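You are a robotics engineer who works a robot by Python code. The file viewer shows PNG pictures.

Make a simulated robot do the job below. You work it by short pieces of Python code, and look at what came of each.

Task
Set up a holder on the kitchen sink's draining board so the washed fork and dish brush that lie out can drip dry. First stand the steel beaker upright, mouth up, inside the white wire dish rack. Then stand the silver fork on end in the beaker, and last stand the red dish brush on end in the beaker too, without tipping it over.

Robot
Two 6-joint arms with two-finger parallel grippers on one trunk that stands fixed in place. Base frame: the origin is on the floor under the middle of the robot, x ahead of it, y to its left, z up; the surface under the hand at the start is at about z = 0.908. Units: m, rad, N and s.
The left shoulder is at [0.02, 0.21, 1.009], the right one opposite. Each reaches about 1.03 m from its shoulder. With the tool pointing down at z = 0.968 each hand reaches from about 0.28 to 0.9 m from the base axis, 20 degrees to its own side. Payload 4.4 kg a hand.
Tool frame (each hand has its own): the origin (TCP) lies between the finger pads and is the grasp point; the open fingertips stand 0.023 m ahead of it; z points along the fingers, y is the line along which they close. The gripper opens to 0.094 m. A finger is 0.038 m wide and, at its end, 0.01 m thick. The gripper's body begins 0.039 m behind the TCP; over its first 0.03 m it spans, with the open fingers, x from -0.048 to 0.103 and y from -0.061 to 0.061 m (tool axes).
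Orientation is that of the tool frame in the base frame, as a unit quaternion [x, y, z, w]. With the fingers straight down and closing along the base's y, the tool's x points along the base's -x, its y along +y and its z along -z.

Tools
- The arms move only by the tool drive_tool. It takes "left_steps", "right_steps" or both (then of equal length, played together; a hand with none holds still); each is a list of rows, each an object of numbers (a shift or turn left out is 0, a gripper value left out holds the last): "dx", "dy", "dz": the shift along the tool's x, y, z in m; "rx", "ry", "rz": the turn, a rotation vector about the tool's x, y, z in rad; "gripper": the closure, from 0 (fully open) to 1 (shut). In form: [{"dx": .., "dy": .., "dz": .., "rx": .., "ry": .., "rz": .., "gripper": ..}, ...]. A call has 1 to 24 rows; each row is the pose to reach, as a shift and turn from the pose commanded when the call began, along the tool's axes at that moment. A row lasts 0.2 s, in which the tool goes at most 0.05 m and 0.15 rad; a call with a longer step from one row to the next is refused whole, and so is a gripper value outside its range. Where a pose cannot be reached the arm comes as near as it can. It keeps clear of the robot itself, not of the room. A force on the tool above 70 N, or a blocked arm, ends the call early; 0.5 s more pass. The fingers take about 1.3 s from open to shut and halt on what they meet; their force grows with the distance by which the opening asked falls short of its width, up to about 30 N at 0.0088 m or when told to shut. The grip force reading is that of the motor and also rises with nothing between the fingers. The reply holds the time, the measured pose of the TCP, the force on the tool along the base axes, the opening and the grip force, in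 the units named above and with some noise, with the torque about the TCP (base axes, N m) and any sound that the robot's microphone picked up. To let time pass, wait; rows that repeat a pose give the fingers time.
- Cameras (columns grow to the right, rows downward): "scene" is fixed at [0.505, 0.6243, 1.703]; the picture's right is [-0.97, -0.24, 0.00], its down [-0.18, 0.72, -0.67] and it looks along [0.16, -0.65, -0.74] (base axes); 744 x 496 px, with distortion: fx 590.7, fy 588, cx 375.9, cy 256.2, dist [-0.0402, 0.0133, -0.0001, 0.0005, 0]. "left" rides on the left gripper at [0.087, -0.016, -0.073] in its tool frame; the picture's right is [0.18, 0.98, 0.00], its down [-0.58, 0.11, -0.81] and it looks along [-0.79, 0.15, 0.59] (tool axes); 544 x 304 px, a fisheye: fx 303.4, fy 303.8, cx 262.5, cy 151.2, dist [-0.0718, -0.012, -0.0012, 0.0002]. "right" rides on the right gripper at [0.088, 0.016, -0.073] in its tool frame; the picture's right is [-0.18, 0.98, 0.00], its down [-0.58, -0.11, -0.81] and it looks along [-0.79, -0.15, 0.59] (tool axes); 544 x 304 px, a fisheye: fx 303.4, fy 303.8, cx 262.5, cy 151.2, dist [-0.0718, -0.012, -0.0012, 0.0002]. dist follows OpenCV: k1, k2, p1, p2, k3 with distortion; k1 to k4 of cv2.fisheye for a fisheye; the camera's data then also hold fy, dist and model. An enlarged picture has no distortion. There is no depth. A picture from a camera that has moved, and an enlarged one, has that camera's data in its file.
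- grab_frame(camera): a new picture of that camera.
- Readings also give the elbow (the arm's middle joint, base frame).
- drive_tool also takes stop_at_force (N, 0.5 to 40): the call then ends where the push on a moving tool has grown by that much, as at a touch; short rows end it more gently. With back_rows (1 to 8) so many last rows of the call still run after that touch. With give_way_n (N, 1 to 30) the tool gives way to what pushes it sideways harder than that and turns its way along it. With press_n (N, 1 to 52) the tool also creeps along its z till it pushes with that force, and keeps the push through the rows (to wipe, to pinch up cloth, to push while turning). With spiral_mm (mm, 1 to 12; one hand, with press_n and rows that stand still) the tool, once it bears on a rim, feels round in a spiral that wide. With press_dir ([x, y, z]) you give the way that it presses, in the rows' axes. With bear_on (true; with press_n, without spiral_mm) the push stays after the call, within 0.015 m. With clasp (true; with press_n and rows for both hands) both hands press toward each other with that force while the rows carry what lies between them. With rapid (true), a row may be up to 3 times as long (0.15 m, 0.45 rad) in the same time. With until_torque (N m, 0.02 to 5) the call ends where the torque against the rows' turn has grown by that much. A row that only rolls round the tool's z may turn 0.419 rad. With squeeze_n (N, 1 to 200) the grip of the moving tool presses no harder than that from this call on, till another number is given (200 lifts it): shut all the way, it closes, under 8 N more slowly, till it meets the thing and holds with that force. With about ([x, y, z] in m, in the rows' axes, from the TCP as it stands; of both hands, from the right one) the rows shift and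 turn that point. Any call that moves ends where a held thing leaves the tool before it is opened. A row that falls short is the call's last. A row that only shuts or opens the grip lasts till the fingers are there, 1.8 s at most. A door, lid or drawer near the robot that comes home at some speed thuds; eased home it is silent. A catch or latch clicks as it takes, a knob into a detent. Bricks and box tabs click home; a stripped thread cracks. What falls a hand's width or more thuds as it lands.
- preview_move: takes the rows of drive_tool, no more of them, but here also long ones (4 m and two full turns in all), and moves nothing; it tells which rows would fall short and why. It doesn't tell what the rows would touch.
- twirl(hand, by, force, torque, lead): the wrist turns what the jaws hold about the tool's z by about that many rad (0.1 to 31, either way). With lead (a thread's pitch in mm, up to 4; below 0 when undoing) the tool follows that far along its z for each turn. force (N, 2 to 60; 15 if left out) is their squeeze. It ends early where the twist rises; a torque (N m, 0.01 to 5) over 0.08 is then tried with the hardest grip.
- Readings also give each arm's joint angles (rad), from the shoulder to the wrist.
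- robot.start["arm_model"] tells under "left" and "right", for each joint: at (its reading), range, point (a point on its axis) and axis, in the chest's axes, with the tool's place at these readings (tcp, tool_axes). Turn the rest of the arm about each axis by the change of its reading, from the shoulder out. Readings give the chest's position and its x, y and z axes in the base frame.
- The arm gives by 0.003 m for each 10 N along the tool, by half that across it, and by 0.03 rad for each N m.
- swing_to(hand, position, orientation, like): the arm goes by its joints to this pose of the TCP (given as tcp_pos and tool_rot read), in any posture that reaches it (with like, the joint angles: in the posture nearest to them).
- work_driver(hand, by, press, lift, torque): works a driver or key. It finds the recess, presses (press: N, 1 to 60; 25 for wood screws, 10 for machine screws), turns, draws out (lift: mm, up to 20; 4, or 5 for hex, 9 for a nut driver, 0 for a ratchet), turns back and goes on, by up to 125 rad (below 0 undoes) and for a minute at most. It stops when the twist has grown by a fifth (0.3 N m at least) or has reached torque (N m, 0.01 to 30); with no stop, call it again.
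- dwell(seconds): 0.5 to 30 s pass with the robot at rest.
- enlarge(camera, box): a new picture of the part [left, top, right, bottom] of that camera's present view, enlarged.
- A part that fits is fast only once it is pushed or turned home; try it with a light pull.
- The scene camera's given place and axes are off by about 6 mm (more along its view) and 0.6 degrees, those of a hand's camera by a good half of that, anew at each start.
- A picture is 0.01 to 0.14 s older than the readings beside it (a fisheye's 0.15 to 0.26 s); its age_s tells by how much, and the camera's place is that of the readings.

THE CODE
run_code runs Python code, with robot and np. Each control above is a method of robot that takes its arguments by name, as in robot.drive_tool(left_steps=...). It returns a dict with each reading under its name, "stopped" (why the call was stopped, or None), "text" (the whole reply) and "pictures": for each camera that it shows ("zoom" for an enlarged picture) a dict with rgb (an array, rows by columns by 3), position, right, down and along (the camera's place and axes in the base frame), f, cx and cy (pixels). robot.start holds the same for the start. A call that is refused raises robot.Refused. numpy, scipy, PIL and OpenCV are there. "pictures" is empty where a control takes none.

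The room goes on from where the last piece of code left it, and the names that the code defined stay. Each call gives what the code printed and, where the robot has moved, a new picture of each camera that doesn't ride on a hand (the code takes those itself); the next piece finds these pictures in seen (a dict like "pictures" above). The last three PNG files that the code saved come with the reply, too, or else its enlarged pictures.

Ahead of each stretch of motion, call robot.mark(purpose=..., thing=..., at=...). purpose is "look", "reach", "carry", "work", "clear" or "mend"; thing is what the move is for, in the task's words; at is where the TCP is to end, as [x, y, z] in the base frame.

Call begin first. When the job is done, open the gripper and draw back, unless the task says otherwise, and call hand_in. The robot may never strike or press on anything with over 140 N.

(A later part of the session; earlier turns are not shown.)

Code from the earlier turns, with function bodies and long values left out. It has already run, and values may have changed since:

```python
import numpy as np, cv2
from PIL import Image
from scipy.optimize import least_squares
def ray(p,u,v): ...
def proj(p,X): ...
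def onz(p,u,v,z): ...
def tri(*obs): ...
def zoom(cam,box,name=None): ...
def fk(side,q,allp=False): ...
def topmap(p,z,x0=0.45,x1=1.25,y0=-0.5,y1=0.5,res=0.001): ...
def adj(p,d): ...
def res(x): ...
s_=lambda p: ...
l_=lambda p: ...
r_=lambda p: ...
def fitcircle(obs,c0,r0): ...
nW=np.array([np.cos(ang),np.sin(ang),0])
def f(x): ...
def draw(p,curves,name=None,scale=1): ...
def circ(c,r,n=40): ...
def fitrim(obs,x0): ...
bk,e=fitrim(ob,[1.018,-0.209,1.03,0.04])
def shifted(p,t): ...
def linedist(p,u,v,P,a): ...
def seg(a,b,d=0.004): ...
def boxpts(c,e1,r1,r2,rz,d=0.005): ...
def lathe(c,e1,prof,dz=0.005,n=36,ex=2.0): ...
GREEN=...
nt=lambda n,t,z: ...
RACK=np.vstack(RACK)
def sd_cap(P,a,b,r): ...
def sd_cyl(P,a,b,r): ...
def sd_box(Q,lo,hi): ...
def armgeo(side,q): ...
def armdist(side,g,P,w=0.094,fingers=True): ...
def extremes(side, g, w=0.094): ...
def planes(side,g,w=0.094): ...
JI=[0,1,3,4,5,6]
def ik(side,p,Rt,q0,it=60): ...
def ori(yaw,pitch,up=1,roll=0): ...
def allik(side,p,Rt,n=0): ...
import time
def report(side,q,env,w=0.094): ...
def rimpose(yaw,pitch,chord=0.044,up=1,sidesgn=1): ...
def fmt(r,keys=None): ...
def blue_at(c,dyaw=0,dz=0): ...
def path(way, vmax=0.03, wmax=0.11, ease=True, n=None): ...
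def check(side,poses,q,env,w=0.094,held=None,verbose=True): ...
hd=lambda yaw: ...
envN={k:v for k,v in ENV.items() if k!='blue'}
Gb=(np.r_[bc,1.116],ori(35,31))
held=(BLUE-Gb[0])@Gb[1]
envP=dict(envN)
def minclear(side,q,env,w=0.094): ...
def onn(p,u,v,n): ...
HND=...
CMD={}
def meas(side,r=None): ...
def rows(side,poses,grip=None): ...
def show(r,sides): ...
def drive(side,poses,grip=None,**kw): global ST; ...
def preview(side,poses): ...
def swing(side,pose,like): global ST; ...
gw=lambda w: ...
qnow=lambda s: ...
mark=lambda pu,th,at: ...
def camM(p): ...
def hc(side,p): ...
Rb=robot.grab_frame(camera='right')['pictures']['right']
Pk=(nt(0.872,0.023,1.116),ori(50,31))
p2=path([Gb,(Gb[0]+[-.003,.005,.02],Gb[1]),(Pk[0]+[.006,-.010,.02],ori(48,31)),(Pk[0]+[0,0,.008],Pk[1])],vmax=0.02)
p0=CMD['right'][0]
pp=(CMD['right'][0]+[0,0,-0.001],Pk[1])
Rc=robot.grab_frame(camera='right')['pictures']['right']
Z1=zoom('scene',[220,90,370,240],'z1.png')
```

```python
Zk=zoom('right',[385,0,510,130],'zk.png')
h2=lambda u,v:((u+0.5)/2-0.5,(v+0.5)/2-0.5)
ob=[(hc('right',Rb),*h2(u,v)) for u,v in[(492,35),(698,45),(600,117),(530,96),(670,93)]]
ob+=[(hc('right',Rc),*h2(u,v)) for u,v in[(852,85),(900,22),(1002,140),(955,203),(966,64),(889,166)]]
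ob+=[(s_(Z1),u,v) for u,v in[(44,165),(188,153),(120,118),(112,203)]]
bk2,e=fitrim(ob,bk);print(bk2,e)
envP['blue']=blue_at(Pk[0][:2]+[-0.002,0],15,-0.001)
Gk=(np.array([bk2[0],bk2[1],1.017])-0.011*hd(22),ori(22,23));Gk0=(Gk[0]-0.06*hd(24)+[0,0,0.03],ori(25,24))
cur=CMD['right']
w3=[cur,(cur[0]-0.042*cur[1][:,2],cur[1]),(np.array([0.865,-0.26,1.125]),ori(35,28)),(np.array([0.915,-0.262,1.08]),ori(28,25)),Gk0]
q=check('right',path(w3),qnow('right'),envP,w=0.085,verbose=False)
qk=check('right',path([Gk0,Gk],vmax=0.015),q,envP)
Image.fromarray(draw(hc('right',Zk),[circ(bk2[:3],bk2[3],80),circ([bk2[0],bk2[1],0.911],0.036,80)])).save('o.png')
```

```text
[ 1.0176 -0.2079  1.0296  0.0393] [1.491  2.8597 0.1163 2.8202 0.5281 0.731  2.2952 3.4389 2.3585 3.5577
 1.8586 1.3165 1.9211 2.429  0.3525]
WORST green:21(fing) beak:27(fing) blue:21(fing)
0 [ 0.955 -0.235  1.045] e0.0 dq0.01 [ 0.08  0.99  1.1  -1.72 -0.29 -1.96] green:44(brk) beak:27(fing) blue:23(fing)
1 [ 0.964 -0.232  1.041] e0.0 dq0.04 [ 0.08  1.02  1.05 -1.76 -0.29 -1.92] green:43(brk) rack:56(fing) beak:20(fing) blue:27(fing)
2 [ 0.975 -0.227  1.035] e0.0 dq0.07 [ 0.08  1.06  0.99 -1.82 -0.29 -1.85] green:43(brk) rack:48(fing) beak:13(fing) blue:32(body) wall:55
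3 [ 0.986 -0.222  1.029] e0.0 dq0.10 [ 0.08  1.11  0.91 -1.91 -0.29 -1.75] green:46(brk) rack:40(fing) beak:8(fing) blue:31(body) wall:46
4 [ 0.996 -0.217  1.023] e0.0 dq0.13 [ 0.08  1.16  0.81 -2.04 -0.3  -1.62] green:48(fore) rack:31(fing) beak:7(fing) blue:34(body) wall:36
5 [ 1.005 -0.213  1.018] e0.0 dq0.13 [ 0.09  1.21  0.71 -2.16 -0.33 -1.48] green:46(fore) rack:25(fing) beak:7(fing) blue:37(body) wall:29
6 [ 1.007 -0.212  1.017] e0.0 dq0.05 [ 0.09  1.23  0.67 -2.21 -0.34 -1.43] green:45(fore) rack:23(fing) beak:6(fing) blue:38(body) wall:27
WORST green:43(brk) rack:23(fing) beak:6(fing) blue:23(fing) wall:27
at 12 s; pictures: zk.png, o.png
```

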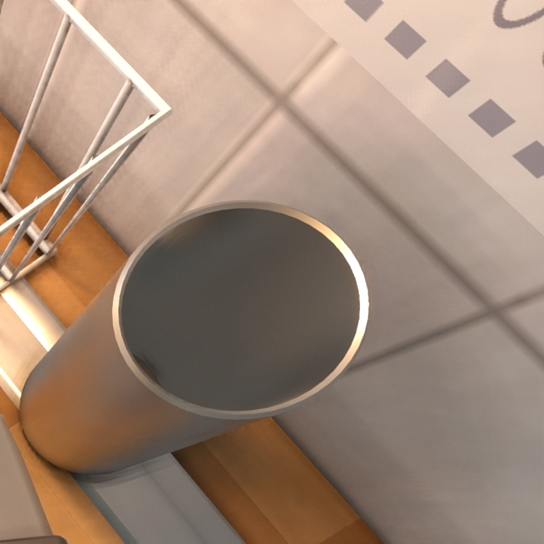

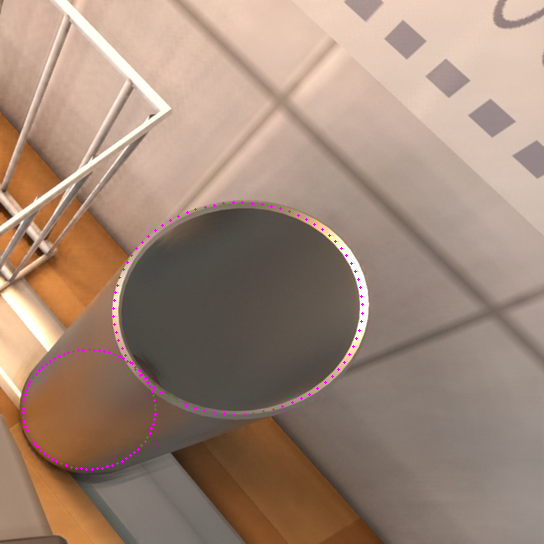

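```python
p3=path(w3,vmax=0.03)
g3=[gw(0.06)]*4+[0.0]*(len(p3)-4)
preview('right',p3+[Gk])
mark('reach','steel beaker',Gk[0])
r=drive('right',p3,grip=g3)
Rd=robot.grab_frame(camera='right')['pictures']['right']
Image.fromarray(draw(hc('right',Rd),[circ([1.017,-0.2085,1.03],0.04,80)],scale=2)).save('o.png')
Z1=zoom('scene',[180,70,340,230],'z1.png')
```

```text
every row is in reach
t 14.9 stopped: None
right [ 0.9531 -0.2353  1.0456] err [ 0.5  1.1 -1.4] rot [ 0. -0. -0.] F [-0.5, -0.6, -0.3] T [0.03, 0.03, -0.03] w 0.0939 g 0.0 q [0.077, 0.983, 0.0, 1.114, -1.705, -0.291, -1.981]
["right joints allow a turn about the tool's z of: [4.887, -1.047]"]
at 15 s; pictures: scene, o.png, z1.png
```

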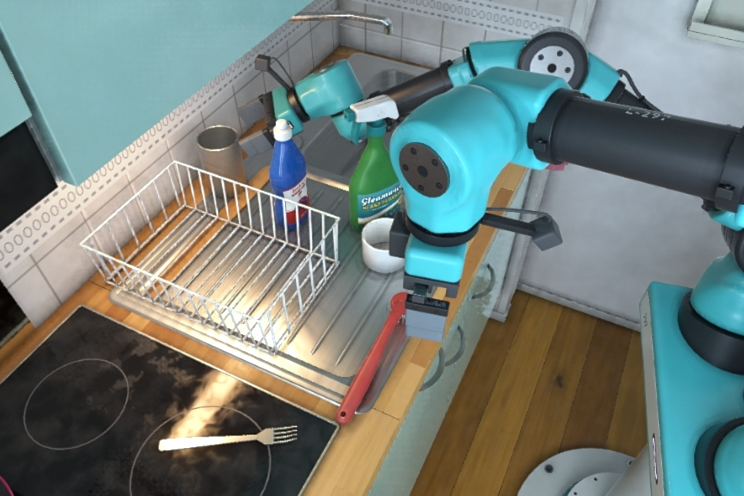

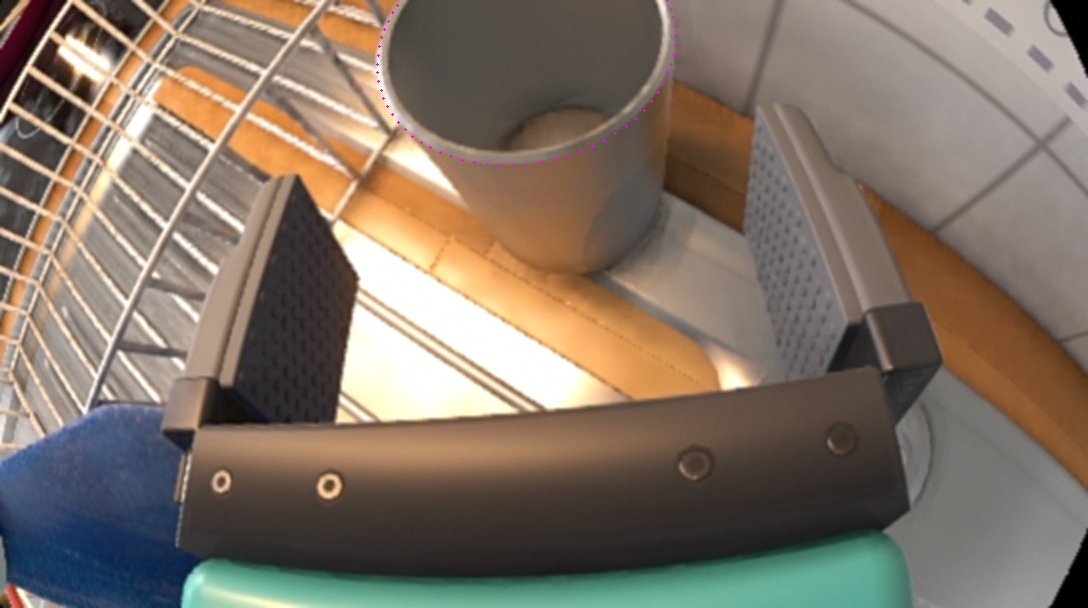

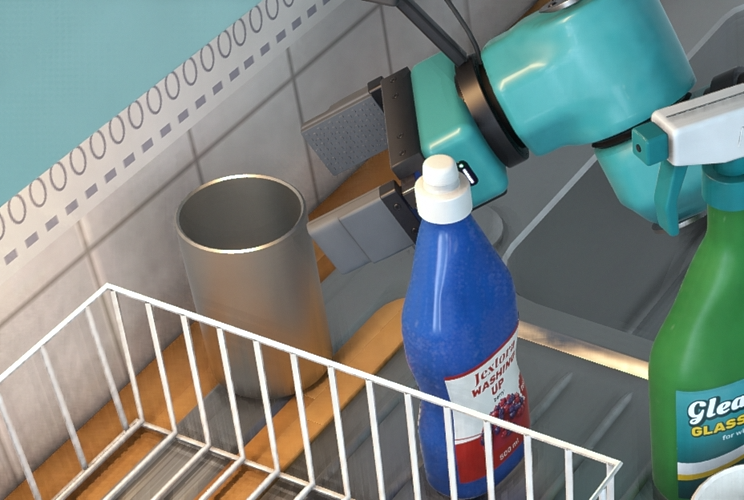

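```python
bkc=np.array([1.017,-0.2085])
Gk=(np.r_[bkc,1.018]-0.010*hd(22),ori(22,23))
qk,e=ik('right',*Gk,qk,100)
envC={k:v for k,v in envP.items() if k!='beak'}
for n_ in(0.843,0.869,0.895):
  for t_ in(0.21,0.25):
    for yaw in(5,15,25,35):
        c=nt(n_,t_,1.018+0.006);p=c-0.010*hd(yaw)
        q,e=ik('right',p,ori(yaw,23),np.array([-0.2,0.8,0,1.5,-0.8,-0.5,-2.6]),200)
        print(n_,t_,yaw,'e%.1f'%(e*1000),q[JI].round(2),fmt(report('right',q,envC)))
```

```text
0.843 0.21 5 e199.4 [-0.37  0.98  1.28  0.66 -0.35 -3.  ] rack:-7(neck) mug:45(motor) blue:50(cam) top:40
0.843 0.21 15 e156.5 [-0.36  0.97  1.29  0.37 -0.23 -3.  ] green:55(motor) rack:4(neck) mug:44(motor) blue:51(cam) top:48
0.843 0.21 25 e107.0 [-0.35  0.97  1.3   0.07 -0.16 -3.  ] green:37(motor) rack:14(box)
0.843 0.21 35 e8.3 [-0.31  0.96  1.39 -0.53 -0.22 -3.  ] green:22(motor) rack:18(body)
0.843 0.25 5 e206.0 [-0.41  1.03  1.2   0.69 -0.34 -3.  ] rack:-10(neck) top:39
0.843 0.25 15 e159.7 [-0.39  1.02  1.21  0.4  -0.2  -3.  ] rack:2(neck) mug:53(motor) top:46
0.843 0.25 25 e109.9 [-0.38  1.02  1.21  0.09 -0.12 -3.  ] rack:15(box) top:58
0.843 0.25 35 e19.5 [-0.36  1.01  1.3  -0.44 -0.17 -3.  ] green:57(motor) rack:20(body)
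0.869 0.21 5 e193.4 [-0.35  1.01  1.19  0.6  -0.29 -3.  ] green:58(motor) rack:-2(motor) mug:41(motor) blue:31(cam) top:40
0.869 0.21 15 e143.3 [-0.34  1.01  1.19  0.29 -0.16 -3.  ] green:44(motor) rack:4(motor) mug:51(motor) blue:46(cam) top:50
0.869 0.21 25 e93.3 [-0.33  1.01  1.2  -0.01 -0.11 -3.  ] green:34(motor) rack:22(motor) blue:58(body)
0.869 0.21 35 e0.0 [-0.29  1.    1.31 -0.71 -0.21 -2.87] green:24(motor) rack:23(motor) blue:50(body)
0.869 0.25 5 e198.0 [-0.38  1.06  1.12  0.62 -0.27 -3.  ] rack:-4(motor) mug:55(motor) blue:58(cam) top:39
0.869 0.25 15 e140.0 [-0.37  1.06  1.11  0.27 -0.13 -3.  ] rack:2(motor) top:49
0.869 0.25 25 e103.6 [-0.37  1.07  1.13 -0.09 -0.08 -3.  ] rack:21(fing)
0.869 0.25 35 e0.0 [-0.33  1.06  1.22 -0.66 -0.16 -2.89] green:57(motor) rack:24(motor)
0.895 0.21 5 e181.0 [-0.33  1.05  1.1   0.51 -0.21 -3.  ] green:48(motor) rack:-7(motor) mug:43(motor) blue:23(cam) top:41
0.895 0.21 15 e129.8 [-0.32  1.06  1.11  0.05 -0.11 -3.  ] green:42(motor) rack:10(motor) blue:47(body) top:58
0.895 0.21 25 e84.7 [-0.32  1.06  1.11 -0.16 -0.06 -3.  ] green:40(motor) rack:27(motor) blue:53(body)
0.895 0.21 35 e0.0 [-0.25  1.05  1.22 -0.96 -0.2  -2.64] green:37(motor) rack:2(brk) mug:55(brk) blue:35(motor)
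0.895 0.25 5 e180.9 [-0.36  1.11  1.02  0.5  -0.19 -3.  ] rack:-10(motor) mug:54(motor) blue:55(cam) top:40
0.895 0.25 15 e64.3 [-0.36  1.13  0.96  0.15  0.01 -3.  ] rack:19(fing) top:58
0.895 0.25 25 e97.1 [-0.35  1.12  1.04 -0.29 -0.04 -3.  ] rack:18(fing)
0.895 0.25 35 e0.0 [-0.3   1.11  1.13 -0.98 -0.15 -2.6 ] rack:0(brk) blue:57(motor)
at 15 s; pictures: none, as the robot has not moved
```

```python
out=[]
for n_ in(0.817,0.843,0.869,0.895,0.921):
  for t_ in(0.19,0.22,0.24,0.26):
    for yaw in(-40,-25,-10,0,34,38,42,47,55):
        c=nt(n_,t_,1.021+0.006);p=c-0.010*hd(yaw)
        q0=np.array([-0.3,1.0,0,1.3,-0.9,-0.3,-2.6]) if yaw>20 else np.array([-0.2,0.9,0,1.4,-2.5,0.5,-1.0])
        q,e=ik('right',p,ori(yaw,23),q0,80)
        if e>3e-4:continue
        m=minclear('right',q,envC)
        if m[0]>=12:print(n_,t_,yaw,q[JI].round(2),fmt(report('right',q,envC)))
```

```text
0.843 0.19 -40 [-0.44  1.17  1.16 -1.7   1.2  -1.08] rack:14(neck)
0.843 0.22 -40 [-0.47  1.24  1.04 -1.66  1.22 -1.14] rack:14(neck)
0.843 0.22 38 [-0.3   0.97  1.39 -0.74 -0.25 -2.86] green:22(motor) rack:20(body)
0.843 0.22 42 [-0.27  0.97  1.4  -1.   -0.3  -2.66] green:19(motor) rack:22(body) mug:47(brk)
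0.843 0.24 38 [-0.33  0.99  1.35 -0.71 -0.22 -2.87] green:40(motor) rack:20(body)
0.843 0.24 42 [-0.29  1.    1.36 -0.99 -0.28 -2.65] green:36(motor) rack:22(body) mug:52(brk)
0.843 0.26 38 [-0.35  1.02  1.3  -0.69 -0.2  -2.88] green:58(motor) rack:18(fing)
0.843 0.26 42 [-0.31  1.02  1.32 -0.99 -0.26 -2.64] green:55(motor) rack:21(fing)
0.869 0.19 -25 [-0.37  1.11  1.25 -1.89  0.95 -1.08] rack:21(neck)
0.869 0.19 -10 [-0.31  1.04  1.37 -2.16  0.72 -0.99] rack:20(neck) mug:42(brk)
0.869 0.22 -25 [-0.41  1.17  1.15 -1.84  0.96 -1.14] rack:21(neck)
0.869 0.22 -10 [-0.35  1.08  1.29 -2.09  0.72 -1.05] rack:19(neck)
0.869 0.22 34 [-0.31  1.01  1.28 -0.62 -0.18 -2.94] green:31(motor) rack:29(motor)
0.869 0.22 38 [-0.27  1.01  1.31 -0.94 -0.24 -2.67] green:31(motor) rack:15(motor) mug:54(brk) blue:54(motor)
0.869 0.24 -25 [-0.43  1.21  1.08 -1.8   0.97 -1.18] rack:12(fing)
0.869 0.24 -10 [-0.37  1.12  1.24 -2.04  0.73 -1.09] rack:19(neck)
0.869 0.24 34 [-0.33  1.04  1.23 -0.59 -0.15 -2.96] green:48(motor) rack:30(motor)
0.869 0.24 38 [-0.29  1.04  1.27 -0.94 -0.21 -2.67] green:48(motor) rack:14(motor)
0.869 0.26 34 [-0.35  1.07  1.18 -0.56 -0.12 -2.98] rack:15(fing)
0.869 0.26 38 [-0.32  1.07  1.22 -0.94 -0.19 -2.65] rack:13(motor)
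at 15 s; pictures: none, as the robot has not moved
```

```python
from scipy.optimize import minimize
from scipy.spatial import cKDTree
Gk=(np.r_[bkc,1.021]-0.010*hd(22),ori(22,23))
BEAK=lathe(bkc,[1,0],[(0.91,.039,.039),(1.03,.04,.04)],dz=0.015,n=16)
heldK=(BEAK-Gk[0])@Gk[1]
envO={'green':GREEN[GREEN[:,2]>1.0][::2],'blue':envC['blue'][envC['blue'][:,2]>1.0][::2],'rack':RACK[RACK[:,2]>1.0],'hnd':HND}
TR=cKDTree(np.vstack([envC['green'],envC['blue'],RACK]))
def score(p,Rt,q0):
    q,e=ik('right',p,Rt,q0,30);g=armgeo('right',q)
    ds=[min(armdist('right',g,P,0.08).values()) for P in envO.values()]+list(planes('right',g,0.08).values())
    H=heldK@Rt.T+p;ds.append(TR.query(H)[0].min());ds.append((1.113-H@nW).min())
    pen=e*20+max(0,-2.72-q[4])*0.2+max(0,q[5]+0.28)*0.2+max(0,0.5-q[3])*0.1+max(0,-2.85-q[6])*0.2
    return min(ds)-pen,q
for y in(-0.2,-0.15,-0.1,-0.05,0.0,0.05):
    q0=np.array([-0.1-(y+0.2)*1.0,0.85,0,0.9,-2.4,-0.45,-1.3]);best=None
    for x0 in([0.95,1.19,28+(y+0.2)*60,25],):
        f=lambda v:-score(np.array([v[0],y,v[1]]),ori(v[2]*500,v[3]*500),q0)[0]+abs(v[3]*500-23)*0.0004
        v0=np.array([x0[0],x0[1],x0[2]/500,x0[3]/500])
        s=minimize(f,v0,method='Nelder-Mead',options=dict(initial_simplex=np.vstack([v0,v0+np.eye(4)*0.015]),maxfev=120))
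        v=s.x;sc,q=score(np.array([v[0],y,v[1]]),ori(v[2]*500,v[3]*500),q0)
        print(y,v[:2],(v[2:]*500).round(1),round(sc*1000),q[JI].round(2),fmt(report('right',q,envC,0.08)))
```

```text
-0.2 [0.9756 1.1751] [37.5 11.3] 57 [ 0.07  1.11  0.61 -2.04 -0.65 -1.58] green:59(fore) blue:58(fing) cab:58
-0.15 [0.951  1.1797] [42.7 23. ] 42 [ 0.02  1.11  0.5  -2.44 -0.81 -1.23] green:42(fore) blue:42(box) cab:42
-0.1 [0.9319 1.1845] [33.  28.9] 30 [-0.06  0.98  0.76 -2.69 -0.57 -0.96] green:30(fore) blue:40(box) cab:30
-0.05 [0.9329 1.1969] [40.1 27.5] 21 [-0.11  1.07  0.59 -2.65 -0.7  -1.  ] green:22(fore) cab:22
0.0 [0.9222 1.2003] [42.  28.8] 15 [-0.16  1.09  0.54 -2.72 -0.73 -0.92] green:15(brk) hnd:59(motor) cab:15
0.05 [0.9749 1.2269] [ 30.5 -22.2] 58 [-0.33  1.3   0.5  -0.61 -0.51 -2.84] blue:58(motor) cab:58
at 15 s; pictures: none, as the robot has not moved
```

```python
for y in(-0.1,-0.05,0.0,0.04,0.08):
    for x0,q0 in(([0.96,1.21,35,10],[-0.15,1.1,0,0.6,-2.2,-0.5,-1.4]),([0.88,1.2,45,25],[-0.15,0.85,0,1.0,-2.4,-0.6,-1.3]),([0.82,1.2,45,32],[-0.15,0.7,0,1.2,-2.4,-0.6,-1.3])):
        q0=np.array(q0)
        f=lambda v:-score(np.array([v[0],y,v[1]]),ori(v[2]*500,v[3]*500),q0)[0]+max(0,abs(v[3]*500-23)-13)*0.002
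        v0=np.array([x0[0],x0[1],x0[2]/500,x0[3]/500])
        s=minimize(f,v0,method='Nelder-Mead',options=dict(initial_simplex=np.vstack([v0,v0+np.eye(4)*0.015]),maxfev=120))
        v=s.x;sc,q=score(np.array([v[0],y,v[1]]),ori(v[2]*500,v[3]*500),q0)
        print(y,v[:2],(v[2:]*500).round(1),round(sc*1000),q[JI].round(2),fmt(report('right',q,envC,0.08)))
```

```text
-0.1 [0.9248 1.1894] [45.3 27.6] 29 [-0.04  1.02  0.67 -2.52 -0.78 -1.19] green:29(fore) blue:41(box) cab:30
-0.1 [0.879 1.2  ] [75.8 10.2] 31 [ 0.02  1.1   0.6  -2.07 -1.28 -1.65] green:31(fore) blue:31(box) cab:34
-0.1 [0.8144 1.2036] [49.9 32.4] 13 [-0.06  0.69  1.28 -2.43 -0.64 -1.4 ] green:13(box) blue:50(fing) hnd:56(motor) cab:13
-0.05 [0.8997 1.173 ] [51.  35.2] 24 [-0.09  1.03  0.67 -2.67 -0.88 -1.1 ] green:25(fore) blue:46(box) cab:26
-0.05 [0.8922 1.1826] [55.6 32.1] 24 [-0.08  1.01  0.71 -2.56 -0.9  -1.23] green:24(brk) blue:49(box) cab:25
-0.05 [0.814  1.1912] [38.3 36. ] 24 [-0.14  0.7   1.29 -2.72 -0.44 -0.97] green:24(brk) cab:24
0.0 [0.9464 1.2182] [26.8 18.2] 7 [-0.19  1.05  0.68 -2.72 -0.32 -0.81] green:7(brk) cab:8
0.0 [0.8912 1.1813] [49.9 35.4] 17 [-0.16  1.03  0.68 -2.72 -0.83 -1.02] green:17(brk) cab:17
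0.0 [0.8281 1.1914] [43.7 36. ] 24 [-0.19  0.79  1.16 -2.72 -0.53 -0.99] green:24(brk) hnd:57(motor) cab:24
0.04 [0.943  1.1668] [34.5  6.1] 57 [-0.3   1.06  0.98 -0.96 -0.28 -2.57] green:57(motor)
0.04 [0.8846 1.1964] [41.3 30.3] 21 [-0.22  0.96  0.86 -2.72 -0.54 -0.92] green:21(brk) hnd:59(motor) cab:21
0.04 [0.761  1.1835] [41.3 36.3] 44 [-0.27  0.67  1.44 -2.73 -0.32 -0.92] green:51(brk) cab:47
0.08 [0.8997 1.1782] [45.  10.1] 56 [-0.31  0.99  1.1  -1.37 -0.37 -2.23] green:56(brk) cab:56
0.08 [0.8909 1.178 ] [45.9 10. ] 56 [-0.31  0.97  1.15 -1.33 -0.39 -2.27] green:58(motor) cab:56
0.08 [0.8436 1.1748] [44.  14.1] 55 [-0.36  0.85  1.36 -1.08 -0.3  -2.5 ] green:55(motor) cab:55
at 15 s; pictures: none, as the robot has not moved
```

```python
spot=nt(0.843,0.238,0);PY=41
Pl=(spot+[0,0,1.021+0.006]-0.010*hd(PY),ori(PY,23));Pl0=(Pl[0]+[0,0,0.012],Pl[1])
def mk(V,a,b): return [a]+[(v[:3],ori(v[3]*500,v[4]*500)) for v in V]+[b]
V=np.array([[1.0,-0.213,1.075,24,22],[0.965,-0.19,1.165,35,20],[0.92,-0.11,1.188,45,27],[0.86,-0.03,1.188,48,34],[0.84,0.035,1.185,47,33],[0.865,0.06,1.13,44,23]],float);V[:,3:]/=500
def evalpath(V,a,b,q,sc,n=26,cap=0.024):
    ps=path(mk(V,a,b),n=n,ease=False);tot=0;worst=1
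    for p,Rt in ps[1:-1]:
        s,q2=sc(p,Rt,q);tot+=max(0,cap-s)**2*1e4+max(0,np.abs(q2-q).max()-0.3)**2*20;q=q2;worst=min(worst,s)
    P=np.array([p for p,_ in ps]);tot+=np.linalg.norm(np.diff(P,axis=0),axis=1).sum()*3+ (np.diff(P,2,axis=0)**2).sum()*500+np.abs(np.diff(V[:,3:]*500,axis=0)).sum()*0.005
    return tot,worst
def optimize(V,a,b,q,sc,T=50,**kw):
    best,w=evalpath(V,a,b,q,sc,**kw);t0=time.time();rng=np.random.default_rng(0);print(best,w)
    while time.time()-t0<T:
        V2=V.copy();i=rng.integers(len(V));V2[i]+=rng.normal(size=5)*0.005*(rng.random(5)<0.6)
        c,w2=evalpath(V2,a,b,q,sc,**kw)
        if c<best:best,w,V=c,w2,V2
    print(best,w);print(np.c_[V[:,:3],V[:,3:]*500]);return V
qk,e=ik('right',*Gk,qk,100)
V=optimize(V,Gk,Pl0,qk,score,T=50)
```

```text
20.3649680754668 -0.003450383720523898
7.422987173573443 0.009259607519522949
[[ 1.0003 -0.2251  1.065  26.076  19.6358]
 [ 0.9672 -0.19    1.1523 39.8487 18.2791]
 [ 0.9218 -0.1138  1.1909 45.     23.6475]
 [ 0.864  -0.03    1.1853 51.3009 34.    ]
 [ 0.8456  0.0472  1.1991 45.3391 34.5027]
 [ 0.859   0.0718  1.1448 45.3707 25.9308]]
at 15 s; pictures: none, as the robot has not moved
```

```python
V=optimize(V,Gk,Pl0,qk,score,T=45)
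p5=path(mk(V,Gk,Pl0),vmax=0.028,wmax=0.09);print(len(p5))
q=check('right',p5,qk,envC,w=0.08,held=heldK)
```

```text
7.422987173573443 0.009259607519522949
6.04578130316682 0.013973736122712615
[[ 0.9863 -0.2264  1.0466 28.5875 23.4178]
 [ 0.9661 -0.1902  1.1562 37.9192 16.8256]
 [ 0.9236 -0.1155  1.2003 45.     21.4977]
 [ 0.864  -0.03    1.1853 51.3009 34.    ]
 [ 0.8456  0.0472  1.1991 45.3391 34.5027]
 [ 0.8569  0.0754  1.1651 45.1635 26.0632]]
25
0 [ 1.004 -0.216  1.025] e0.0 dq0.04 [ 0.09  1.21  0.68 -2.21 -0.36 -1.44] green:52(elbow) rack:35(fing) blue:39(body) wall:33 H-rack:46
1 [ 0.991 -0.224  1.038] e0.0 dq0.08 [ 0.11  1.16  0.75 -2.17 -0.42 -1.52] rack:50(fing) blue:43(body) wall:42 H-rack:56
2 [ 0.982 -0.225  1.063] e0.0 dq0.08 [ 0.11  1.12  0.75 -2.19 -0.5  -1.51] blue:49(fing) wall:50 H-rack:59
3 [ 0.977 -0.219  1.089] e0.0 dq0.04 [ 0.1   1.1   0.74 -2.17 -0.55 -1.52] blue:49(fing) wall:55 H-rack:53
4 [ 0.974 -0.211  1.115] e0.0 dq0.03 [ 0.09  1.09  0.73 -2.15 -0.58 -1.53] blue:43(fing) wall:59 H-rack:42
5 [ 0.971 -0.2    1.139] e0.0 dq0.03 [ 0.07  1.08  0.71 -2.13 -0.61 -1.54] blue:41(fing) H-rack:32
6 [ 0.964 -0.186  1.161] e0.0 dq0.04 [ 0.06  1.06  0.7  -2.15 -0.64 -1.51] green:57(fore) blue:38(fing) H-rack:39
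7 [ 0.954 -0.168  1.178] e0.0 dq0.04 [ 0.04  1.04  0.72 -2.19 -0.67 -1.48] green:48(fore) blue:42(body) cab:48 H-rack:51 H-blue:53
8 [ 0.942 -0.147  1.191] e0.0 dq0.04 [ 0.01  1.01  0.75 -2.24 -0.68 -1.44] green:40(fore) blue:41(box) cab:34 H-blue:43
9 [ 0.929 -0.125  1.199] e0.0 dq0.04 [-0.01  0.98  0.79 -2.28 -0.69 -1.41] green:34(fore) blue:41(box) cab:24 H-blue:35
10 [ 0.915 -0.102  1.199] e0.0 dq0.06 [-0.04  0.95  0.85 -2.32 -0.69 -1.39] green:28(brk) blue:44(box) cab:23 H-blue:31
11 [ 0.898 -0.082  1.195] e0.0 dq0.09 [-0.06  0.92  0.89 -2.41 -0.71 -1.33] green:22(brk) blue:44(box) cab:25 H-blue:28
12 [ 0.881 -0.061  1.189] e0.0 dq0.10 [-0.09  0.9   0.92 -2.51 -0.73 -1.26] green:20(brk) blue:48(box) cab:21 H-blue:31
13 [ 0.867 -0.038  1.186] e0.0 dq0.07 [-0.11  0.89  0.95 -2.58 -0.73 -1.2 ] green:19(brk) cab:18 H-blue:45
14 [ 0.858 -0.013  1.187] e0.0 dq0.05 [-0.15  0.88  0.99 -2.6  -0.69 -1.16] green:14(brk) cab:14
15 [0.851 0.013 1.193] e0.0 dq0.09 [-0.19  0.87  1.01 -2.66 -0.63 -1.07] green:19(brk) hnd:49(motor) cab:17
16 [0.846 0.039 1.198] e0.0 dq0.11 [-0.23  0.87  1.   -2.73 -0.58 -0.96] green:31(brk) hnd:53(motor) cab:18
17 [0.849 0.062 1.191] e0.0 dq0.09 [-0.25  0.89  1.04 -2.64 -0.5  -1.02] green:23(brk) cab:26
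18 [0.856 0.074 1.171] e0.0 dq0.35 [-0.26  0.9   1.16 -2.29 -0.35 -1.37] green:18(brk) cab:48 H-rack:55
19 [0.86  0.075 1.145] e0.0 dq0.34 [-0.28  0.91  1.24 -1.95 -0.29 -1.7 ] green:37(brk) H-rack:37
20 [0.863 0.074 1.118] e0.0 dq0.32 [-0.29  0.93  1.3  -1.63 -0.26 -2.01] green:54(motor) H-rack:32
21 [0.865 0.07  1.091] e0.0 dq0.28 [-0.3   0.94  1.33 -1.36 -0.24 -2.28] green:50(motor) H-rack:33
22 [0.866 0.064 1.065] e0.0 dq0.22 [-0.3   0.96  1.35 -1.14 -0.25 -2.49] green:42(motor) rack:47(box) H-rack:34
23 [0.866 0.058 1.045] e0.0 dq0.13 [-0.3   0.98  1.36 -1.01 -0.25 -2.62] green:34(motor) rack:36(body) H-rack:38
24 [0.866 0.056 1.039] e0.0 dq0.04 [-0.3   0.98  1.37 -0.97 -0.26 -2.66] green:32(motor) rack:31(body) H-rack:40
WORST green:14(brk) rack:31(body) blue:38(fing) hnd:49(motor) cab:14 wall:33 H-rack:32 H-blue:28
at 15 s; pictures: none, as the robot has not moved
```

```python
def terms(side,p,Rt,q0,env,w,held,tr,cap):
    q,e=ik(side,p,Rt,q0,30);g=armgeo(side,q)
    ds=[min(armdist(side,g,P,w).values()) for P in env.values()]+list(planes(side,g,w).values())
    if held is not None:
        H=held@Rt.T+p;ds.append(tr.query(H)[0].min())
    r=[max(0,cap-d)*100 for d in ds]+[e*1000,max(0,abs(q[4])-2.74)*20,max(0,0.24-abs(q[5]))*20,max(0,0.5-q[3])*10,max(0,abs(q[6])-2.85)*20,max(0,np.abs(q-q0).max()-0.25)*5]
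    return r,q
def lsq(V,a,b,q0,env,w,held,tr,cap=0.03,n=26,T=50,side='right',skip=1,pitchref=None):
    t0=time.time();best=[1e9,V]
    class Stop(Exception):pass
    def f(x):
        if time.time()-t0>T:raise Stop
        V=x.reshape(-1,5);ps=path(mk(V,a,b),n=n,ease=False);q=q0;r=[]
        for i,(p,Rt) in enumerate(ps):
            rr,q=terms(side,p,Rt,q,env,w,held,tr,cap)
            if skip<=i<n-skip:r+=rr
        P=np.array([a[0]]+[p for p,_ in ps]);Zs=np.array([a[1][:,2]]+[R_[:,2] for _,R_ in ps])
        r+=list(np.diff(P,axis=0).ravel()*12)+list(np.diff(P,2,axis=0).ravel()*25)+list(np.diff(Zs,axis=0).ravel()*2)
        r=np.array(r);c=r@r
        if c<best[0]:best[:]=[c,V.copy()]
        return r
    try:least_squares(f,V.ravel(),x_scale=0.01,diff_step=None,max_nfev=30,jac=lambda x:np.stack([(f(x+np.eye(len(x))[i]*4e-4)-f0)/4e-4 for f0 in[f(x)] for i in range(len(x))],1))
    except Stop:pass
    V=best[1];print(best[0]);print(np.c_[V[:,:3],V[:,3:]*500]);return V
V=np.array([[0.998,-0.214,1.07,25,22],[0.966,-0.19,1.155,36,20],[0.925,-0.115,1.189,44,27],[0.875,-0.055,1.183,45,34],[0.828,0.0,1.191,44,36],[0.825,0.05,1.185,46,34],[0.855,0.072,1.13,45,24]],float);V[:,3:]/=500
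V=lsq(V,Gk,Pl0,qk,envO,0.08,heldK,TR,T=80)
p5=path(mk(V,Gk,Pl0),vmax=0.03,wmax=0.1);print(len(p5))
q=check('right',p5,qk,envC,w=0.08,held=heldK)
```

```text
9.863782865983447
[[ 0.9986 -0.2156  1.0703 25.2311 22.0198]
 [ 0.9655 -0.1923  1.1576 35.8981 20.6218]
 [ 0.9309 -0.1078  1.192  45.6398 25.0181]
 [ 0.885  -0.0476  1.1732 43.3155 36.6101]
 [ 0.8242 -0.0066  1.1902 43.4858 37.2669]
 [ 0.8136  0.056   1.1867 40.3699 32.2336]
 [ 0.8513  0.0791  1.1295 44.5087 26.3535]]
24
0 [ 1.007 -0.213  1.028] e0.0 dq0.01 [ 0.09  1.22  0.64 -2.26 -0.36 -1.38] green:50(elbow) rack:32(fing) blue:40(body) wall:31 H-rack:43
1 [ 1.003 -0.215  1.049] e0.0 dq0.04 [ 0.09  1.2   0.63 -2.28 -0.4  -1.35] green:51(elbow) rack:40(fing) blue:43(body) wall:34 H-rack:46
2 [ 0.997 -0.215  1.078] e0.0 dq0.06 [ 0.09  1.17  0.62 -2.31 -0.46 -1.33] green:56(elbow) rack:54(fing) blue:49(body) wall:39 H-rack:46
3 [ 0.988 -0.212  1.105] e0.0 dq0.06 [ 0.08  1.14  0.62 -2.32 -0.52 -1.33] blue:50(body) wall:47 H-rack:44
4 [ 0.979 -0.205  1.132] e0.0 dq0.06 [ 0.08  1.11  0.63 -2.32 -0.58 -1.33] blue:46(fing) wall:57 H-rack:37
5 [ 0.967 -0.194  1.156] e0.0 dq0.06 [ 0.06  1.08  0.64 -2.32 -0.64 -1.35] blue:41(fing) H-rack:39
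6 [ 0.956 -0.173  1.172] e0.0 dq0.07 [ 0.04  1.06  0.63 -2.34 -0.71 -1.33] green:55(fore) blue:41(body) cab:51 H-rack:45 H-blue:51
7 [ 0.947 -0.148  1.184] e0.0 dq0.06 [ 0.02  1.07  0.59 -2.39 -0.77 -1.29] green:43(fore) blue:41(box) cab:39 H-rack:54 H-blue:41
8 [ 0.937 -0.122  1.191] e0.0 dq0.04 [-0.01  1.06  0.6  -2.44 -0.8  -1.25] green:32(fore) blue:39(box) cab:31 H-blue:36
9 [ 0.924 -0.096  1.19 ] e0.0 dq0.10 [-0.04  1.01  0.7  -2.49 -0.76 -1.22] green:27(fore) blue:42(box) cab:29 H-blue:32
10 [ 0.909 -0.074  1.182] e0.0 dq0.14 [-0.07  0.98  0.76 -2.63 -0.73 -1.1 ] green:27(brk) blue:40(box) cab:25 H-rack:51 H-blue:27
11 [ 0.89  -0.053  1.174] e0.0 dq0.12 [-0.11  0.94  0.84 -2.74 -0.71 -0.99] green:23(brk) blue:47(box) cab:22 H-rack:46 H-blue:29
12 [ 0.867 -0.036  1.176] e0.0 dq0.14 [-0.13  0.88  0.98 -2.75 -0.64 -0.98] green:21(brk) cab:18 H-rack:52 H-blue:41
13 [ 0.843 -0.023  1.185] e0.0 dq0.12 [-0.16  0.81  1.09 -2.75 -0.59 -0.98] green:22(brk) hnd:57(motor) cab:21 H-blue:58
14 [ 0.823 -0.004  1.19 ] e0.0 dq0.07 [-0.19  0.78  1.16 -2.76 -0.54 -0.95] green:28(brk) hnd:58(motor) cab:25
15 [0.817 0.024 1.189] e0.0 dq0.08 [-0.23  0.78  1.21 -2.75 -0.46 -0.92] green:25(brk) cab:26
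16 [0.814 0.053 1.187] e0.0 dq0.11 [-0.26  0.78  1.25 -2.68 -0.34 -0.95] green:29(brk) cab:29
17 [0.826 0.07  1.17 ] e0.0 dq0.32 [-0.28  0.82  1.29 -2.37 -0.27 -1.27] green:30(brk) cab:48 H-rack:48
18 [0.843 0.077 1.147] e0.0 dq0.30 [-0.28  0.87  1.29 -2.08 -0.26 -1.57] green:40(brk) H-rack:43
19 [0.854 0.079 1.121] e0.0 dq0.31 [-0.29  0.91  1.31 -1.77 -0.25 -1.88] green:55(brk) H-rack:33
20 [0.86  0.076 1.093] e0.0 dq0.31 [-0.3   0.94  1.33 -1.46 -0.24 -2.19] green:56(motor) H-rack:30
21 [0.865 0.068 1.065] e0.0 dq0.26 [-0.3   0.96  1.35 -1.2  -0.25 -2.44] green:45(motor) rack:47(brk) H-rack:32
22 [0.866 0.059 1.045] e0.0 dq0.17 [-0.3   0.98  1.36 -1.02 -0.25 -2.61] green:35(motor) rack:36(body) H-rack:37
23 [0.866 0.056 1.039] e0.0 dq0.05 [-0.3   0.98  1.37 -0.97 -0.26 -2.66] green:32(motor) rack:31(body) H-rack:40
WORST green:21(brk) rack:31(body) blue:39(box) hnd:57(motor) cab:18 wall:31 H-rack:30 H-blue:27
at 15 s; pictures: none, as the robot has not moved
```

```python
p4=path([CMD['right'],Gk],vmax=0.018)
preview('right',p4+p5[1::2]+[Pl])
mark('reach','steel beaker',Gk[0])
r=drive('right',p4)
Re=robot.grab_frame(camera='right')['pictures']['right']
Image.fromarray(draw(hc('right',Re),[circ([1.017,-0.2085,1.03],0.04,80)],scale=2)).save('o.png')
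Z1=zoom('scene',[180,70,340,230],'z1.png')
```

```text
every row is in reach
t 16.4 stopped: None
right [ 1.0063 -0.2116  1.0208] err [-1.4  0.6 -0.2] rot [0.1 0.4 0.1] F [-0.1, 0.3, 0.4] T [0.01, 0.0, -0.03] w 0.0939 g 0.0 q [0.093, 1.229, 0.0, 0.644, -2.258, -0.356, -1.377]
["right joints allow a turn about the tool's z of: [4.363, -1.571]"]
at 16 s; pictures: scene, o.png, z1.png
```

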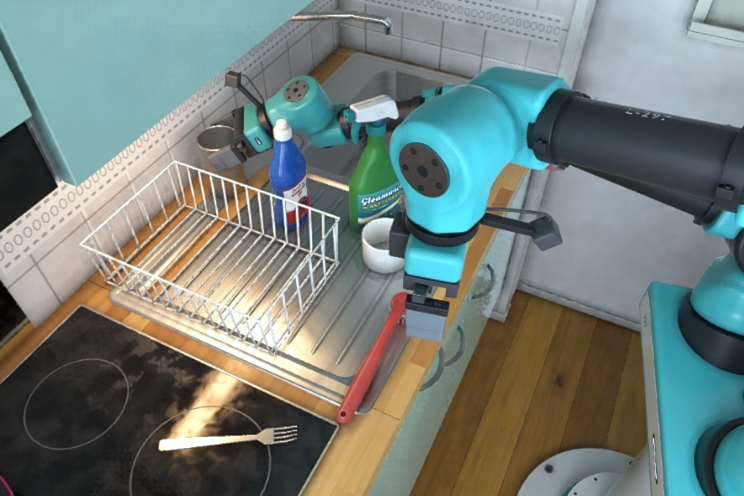

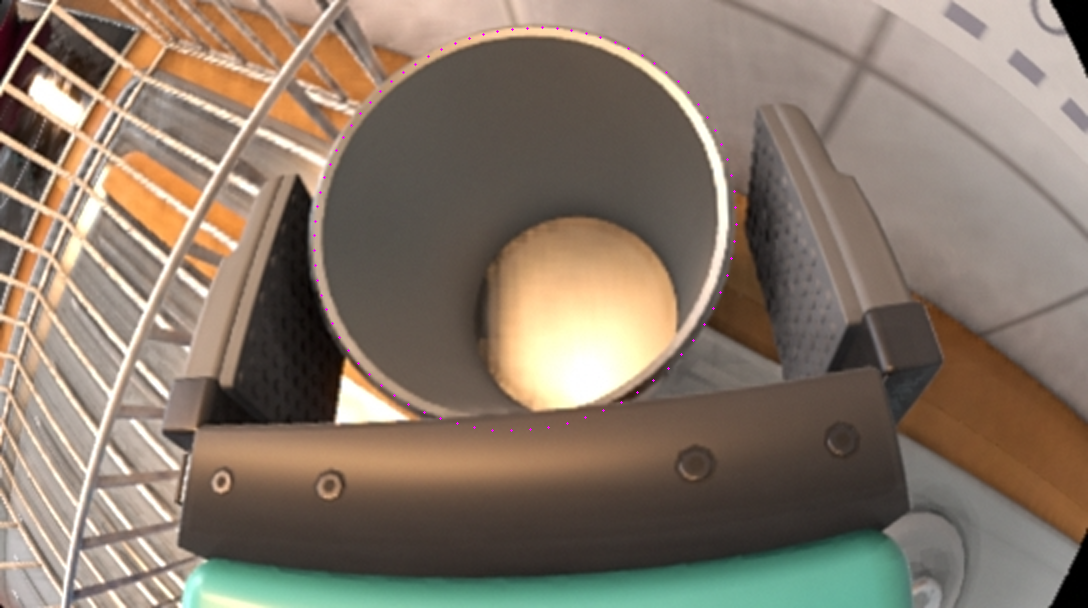

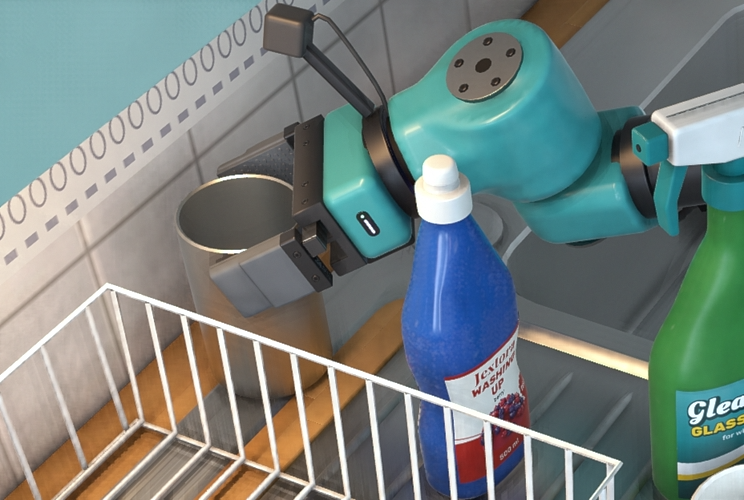

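```python
r=drive('right',[Gk],grip=1.0)
if 0.07<r['right_width']<0.084:
    mark('carry','steel beaker',Pl[0])
    p5a=path([Gk]+[p5[i] for i in(2,4,6)],vmax=0.03)
    r=drive('right',p5a)
Rf=robot.grab_frame(camera='right')['pictures']['right']
pm,Rm_=meas('right')
Hrim=(circ([1.017,-0.2085,1.03],0.04,80)-Gk[0])@Gk[1];Hbot=(circ([1.017,-0.2085,0.911],0.038,80)-Gk[0])@Gk[1]
Image.fromarray(draw(hc('right',Rf),[Hrim@Rm_.T+pm,Hbot@Rm_.T+pm],scale=2)).save('o.png')
Z1=zoom('scene',[170,10,370,210]);Image.fromarray(draw(s_(Z1),[Hrim@Rm_.T+pm,Hbot@Rm_.T+pm])).save('z1.png')
```

```text
t 17.5 stopped: None
right [ 1.0068 -0.2113  1.0208] err [-0.9  0.9 -0.2] rot [-0.2 -0.3  0.1] F [0.8, 0.0, -0.2] T [-0.09, -0.07, 0.01] w 0.0777 g 30.0 q [0.089, 1.225, 0.0, 0.66, -2.213, -0.342, -1.429]
["right joints allow a turn about the tool's z of: [4.363, -1.571]"]
t 19.9 stopped: stopped in row 8 (right hand): the held thing left the tool; the commanded pose is now the measured one
right [ 0.9556 -0.1733  1.1726] err [-0.   0.1  0.2] rot [ 0.1 -0.1  0.2] F [-0.4, 0.6, -0.1] T [-0.01, -0.01, 0.0] w 0.0001 g 23.2 q [0.044, 1.056, 0.0, 0.649, -2.328, -0.702, -1.349]
["right joints allow a turn about the tool's z of: [4.363, -1.571]", 'stopped in row 8 (right hand): the held thing left the tool; the commanded pose is now the measured one']
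at 20 s; pictures: scene, o.png, z1.png
```

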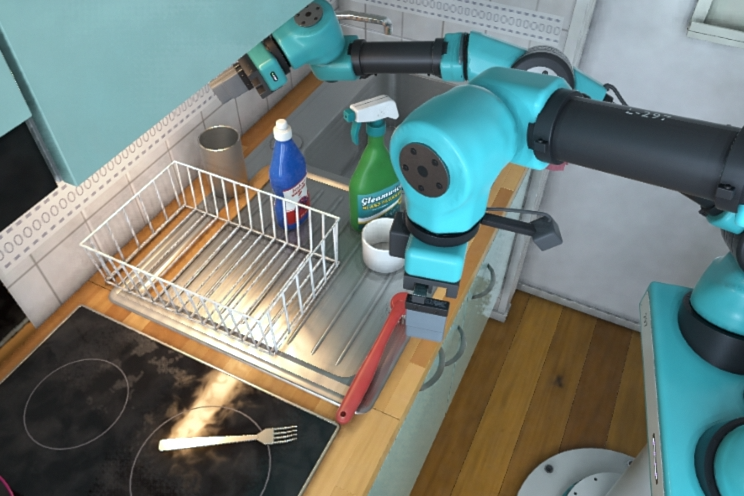

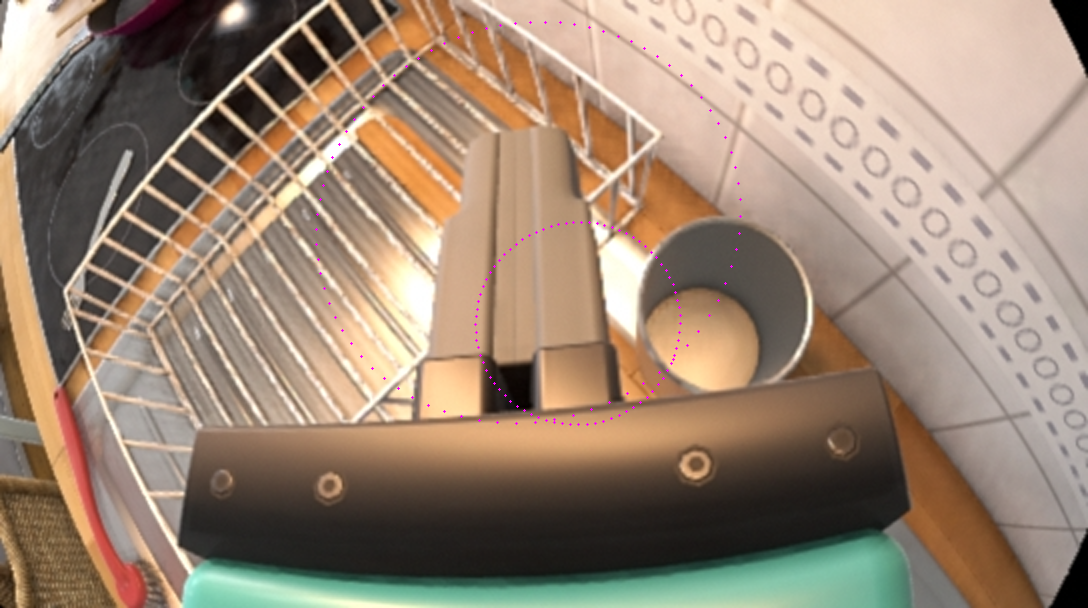

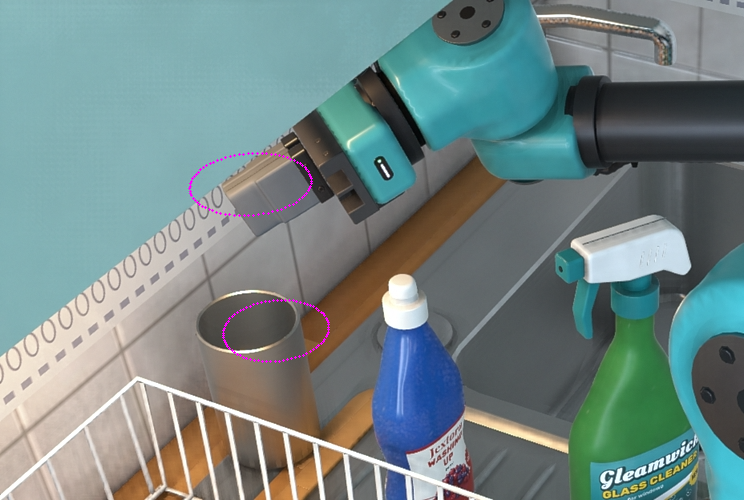

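```python
Zk=zoom('right',[295,90,425,215]);Zs=zoom('scene',[185,115,265,215])
cs=[circ([1.017,-0.2085,1.03],0.04,80),circ([1.017,-0.2085,0.911],0.038,80)]
Image.fromarray(draw(hc('right',Zk),cs)).save('o1.png');Image.fromarray(draw(s_(Zs),cs)).save('o2.png')
print(r['text'])
```

```text
time_s: 19.9
left_tcp_pos: [0.5361, 0.2156, 1.2275]
left_tool_rot: [0.0, 1.0, 0.0, 0.001]
left_ft_force: [0.0, -0.1, 0.6]
left_ft_torque: [0.0, -0.05, -0.02]
left_width: 0.0939
left_grasp_force: 0.1
left_joint angles: [-0.374, 0.258, 0.0, 1.665, -0.333, 1.361, 0.466]
left_elbow: [0.1667, 0.3065, 1.4443]
right_tcp_pos: [0.9556, -0.1733, 1.1726]
right_tool_rot: [0.775, 0.281, 0.533, -0.192]
right_ft_force: [-0.4, 0.6, -0.1]
right_ft_torque: [-0.01, -0.01, 0.0]
right_width: 0.0001
right_grasp_force: 23.2
right_joint angles: [0.044, 1.056, 0.0, 0.649, -2.328, -0.702, -1.349]
right_elbow: [0.4474, -0.2928, 1.1849]
right joints allow a turn about the tool's z of: [4.363, -1.571]
chest position: [-0.0004, 0.0001, 1.0092]
chest axes: [[1.0, 0.0, 0.0], [0.0, 1.0, 0.0], [0.0, 0.0, 1.0]]
stopped in row 8 (right hand): the held thing left the tool; the commanded pose is now the measured one
at 20 s; pictures: o1.png, o2.png
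```

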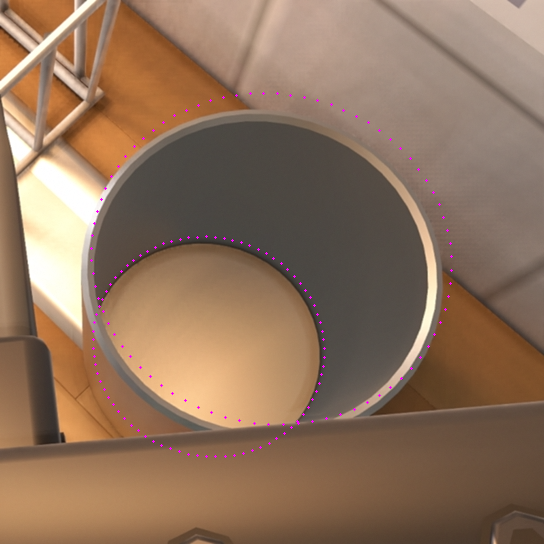

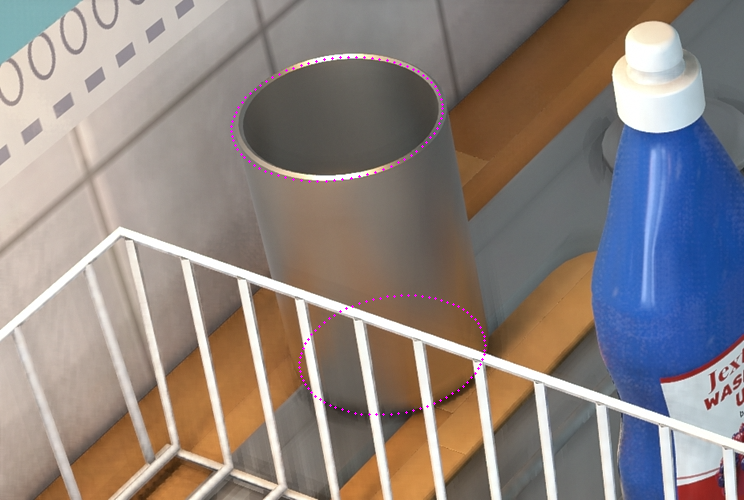

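```python
ob=[(hc('right',Zk),u,v) for u,v in[(82,265),(442,283),(250,110),(130,158),(395,172),(400,390),(130,390)]]+[(s_(Zs),u,v) for u,v in[(233,130),(448,106),(345,53),(330,181)]]
bk3,e=fitrim(ob,[1.014,-0.2095,1.03,0.04]);print(bk3,e)
bkc=bk3[:2]
BEAK=lathe(bkc,[1,0],[(0.91,.039,.039),(1.03,.04,.04)],dz=0.01,n=48);envP['beak']=BEAK
for z,dl,pit in((1.021,.007,23),(1.012,.010,23),(1.012,.009,20),(1.006,.011,20)):
    G=(np.r_[bkc,z]-dl*hd(23),ori(23,pit));q,e=ik('right',*G,qk,100);print(z,dl,pit,q[JI].round(2),fmt(report('right',q,envP)))
    for n_,t_,yaw in((0.843,0.238,41),(0.869,0.235,35),(0.869,0.235,37)):
        q,e=ik('right',nt(n_,t_,z+0.006)-dl*hd(yaw),ori(yaw,pit),np.array([-0.3,1.0,0,1.3,-0.9,-0.3,-2.6]),100);print('    ',n_,yaw,round(e*1000,1),q[JI].round(2),fmt(report('right',q,envC)))
```

```text
[ 1.0116 -0.209   1.0307  0.04  ] [1.3382 0.4785 0.6771 0.5282 1.0485 0.1997 1.5643 3.9407 2.5014 1.7137
 0.1431]
1.021 0.007 23 [ 0.09  1.22  0.68 -2.2  -0.35 -1.45] green:48(fore) rack:24(fing) beak:4(body) blue:38(body) wall:29
     0.843 41 0.0 [-0.3   1.    1.36 -0.94 -0.26 -2.69] green:37(motor) rack:22(body) mug:56(brk)
     0.869 35 0.0 [-0.32  1.04  1.24 -0.71 -0.17 -2.86] green:45(motor) rack:25(motor)
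     0.869 37 0.0 [-0.3   1.04  1.26 -0.88 -0.2  -2.71] green:46(motor) rack:17(motor)
1.012 0.01 23 [ 0.09  1.2   0.75 -2.08 -0.32 -1.58] green:43(fore) rack:24(fing) beak:3(body) blue:35(body) wall:31
     0.843 41 0.0 [-0.3   1.    1.37 -0.9  -0.27 -2.73] green:38(motor) rack:15(body) mug:50(brk)
     0.869 35 0.0 [-0.31  1.04  1.26 -0.66 -0.18 -2.9 ] green:46(motor) rack:19(motor)
     0.869 37 0.0 [-0.3   1.04  1.27 -0.83 -0.21 -2.76] green:46(motor) rack:12(motor)
1.012 0.009 20 [ 0.07  1.19  0.81 -1.75 -0.29 -1.89] green:27(fore) rack:24(fing) beak:3(body) blue:33(motor) wall:31 top:57
     0.843 41 0.0 [-0.3   1.01  1.37 -0.82 -0.33 -2.81] green:41(motor) rack:12(body) mug:47(brk)
     0.869 35 0.0 [-0.31  1.05  1.26 -0.59 -0.24 -2.97] green:49(motor) rack:13(motor)
     0.869 37 0.0 [-0.3   1.05  1.27 -0.74 -0.26 -2.85] green:47(motor) rack:8(motor) mug:58(brk)
1.006 0.011 20 [ 0.06  1.18  0.84 -1.68 -0.29 -1.96] green:23(fore) rack:25(fing) beak:3(body) blue:31(motor) wall:32 top:52
     0.843 41 0.0 [-0.29  1.01  1.38 -0.8  -0.33 -2.83] green:43(motor) rack:7(motor) mug:43(brk)
     0.869 35 0.0 [-0.31  1.05  1.27 -0.58 -0.25 -2.99] green:48(motor) rack:8(motor)
     0.869 37 0.0 [-0.3   1.05  1.28 -0.72 -0.27 -2.88] green:49(motor) rack:3(motor) mug:54(brk)
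at 20 s; pictures: none, as the robot has not moved
```

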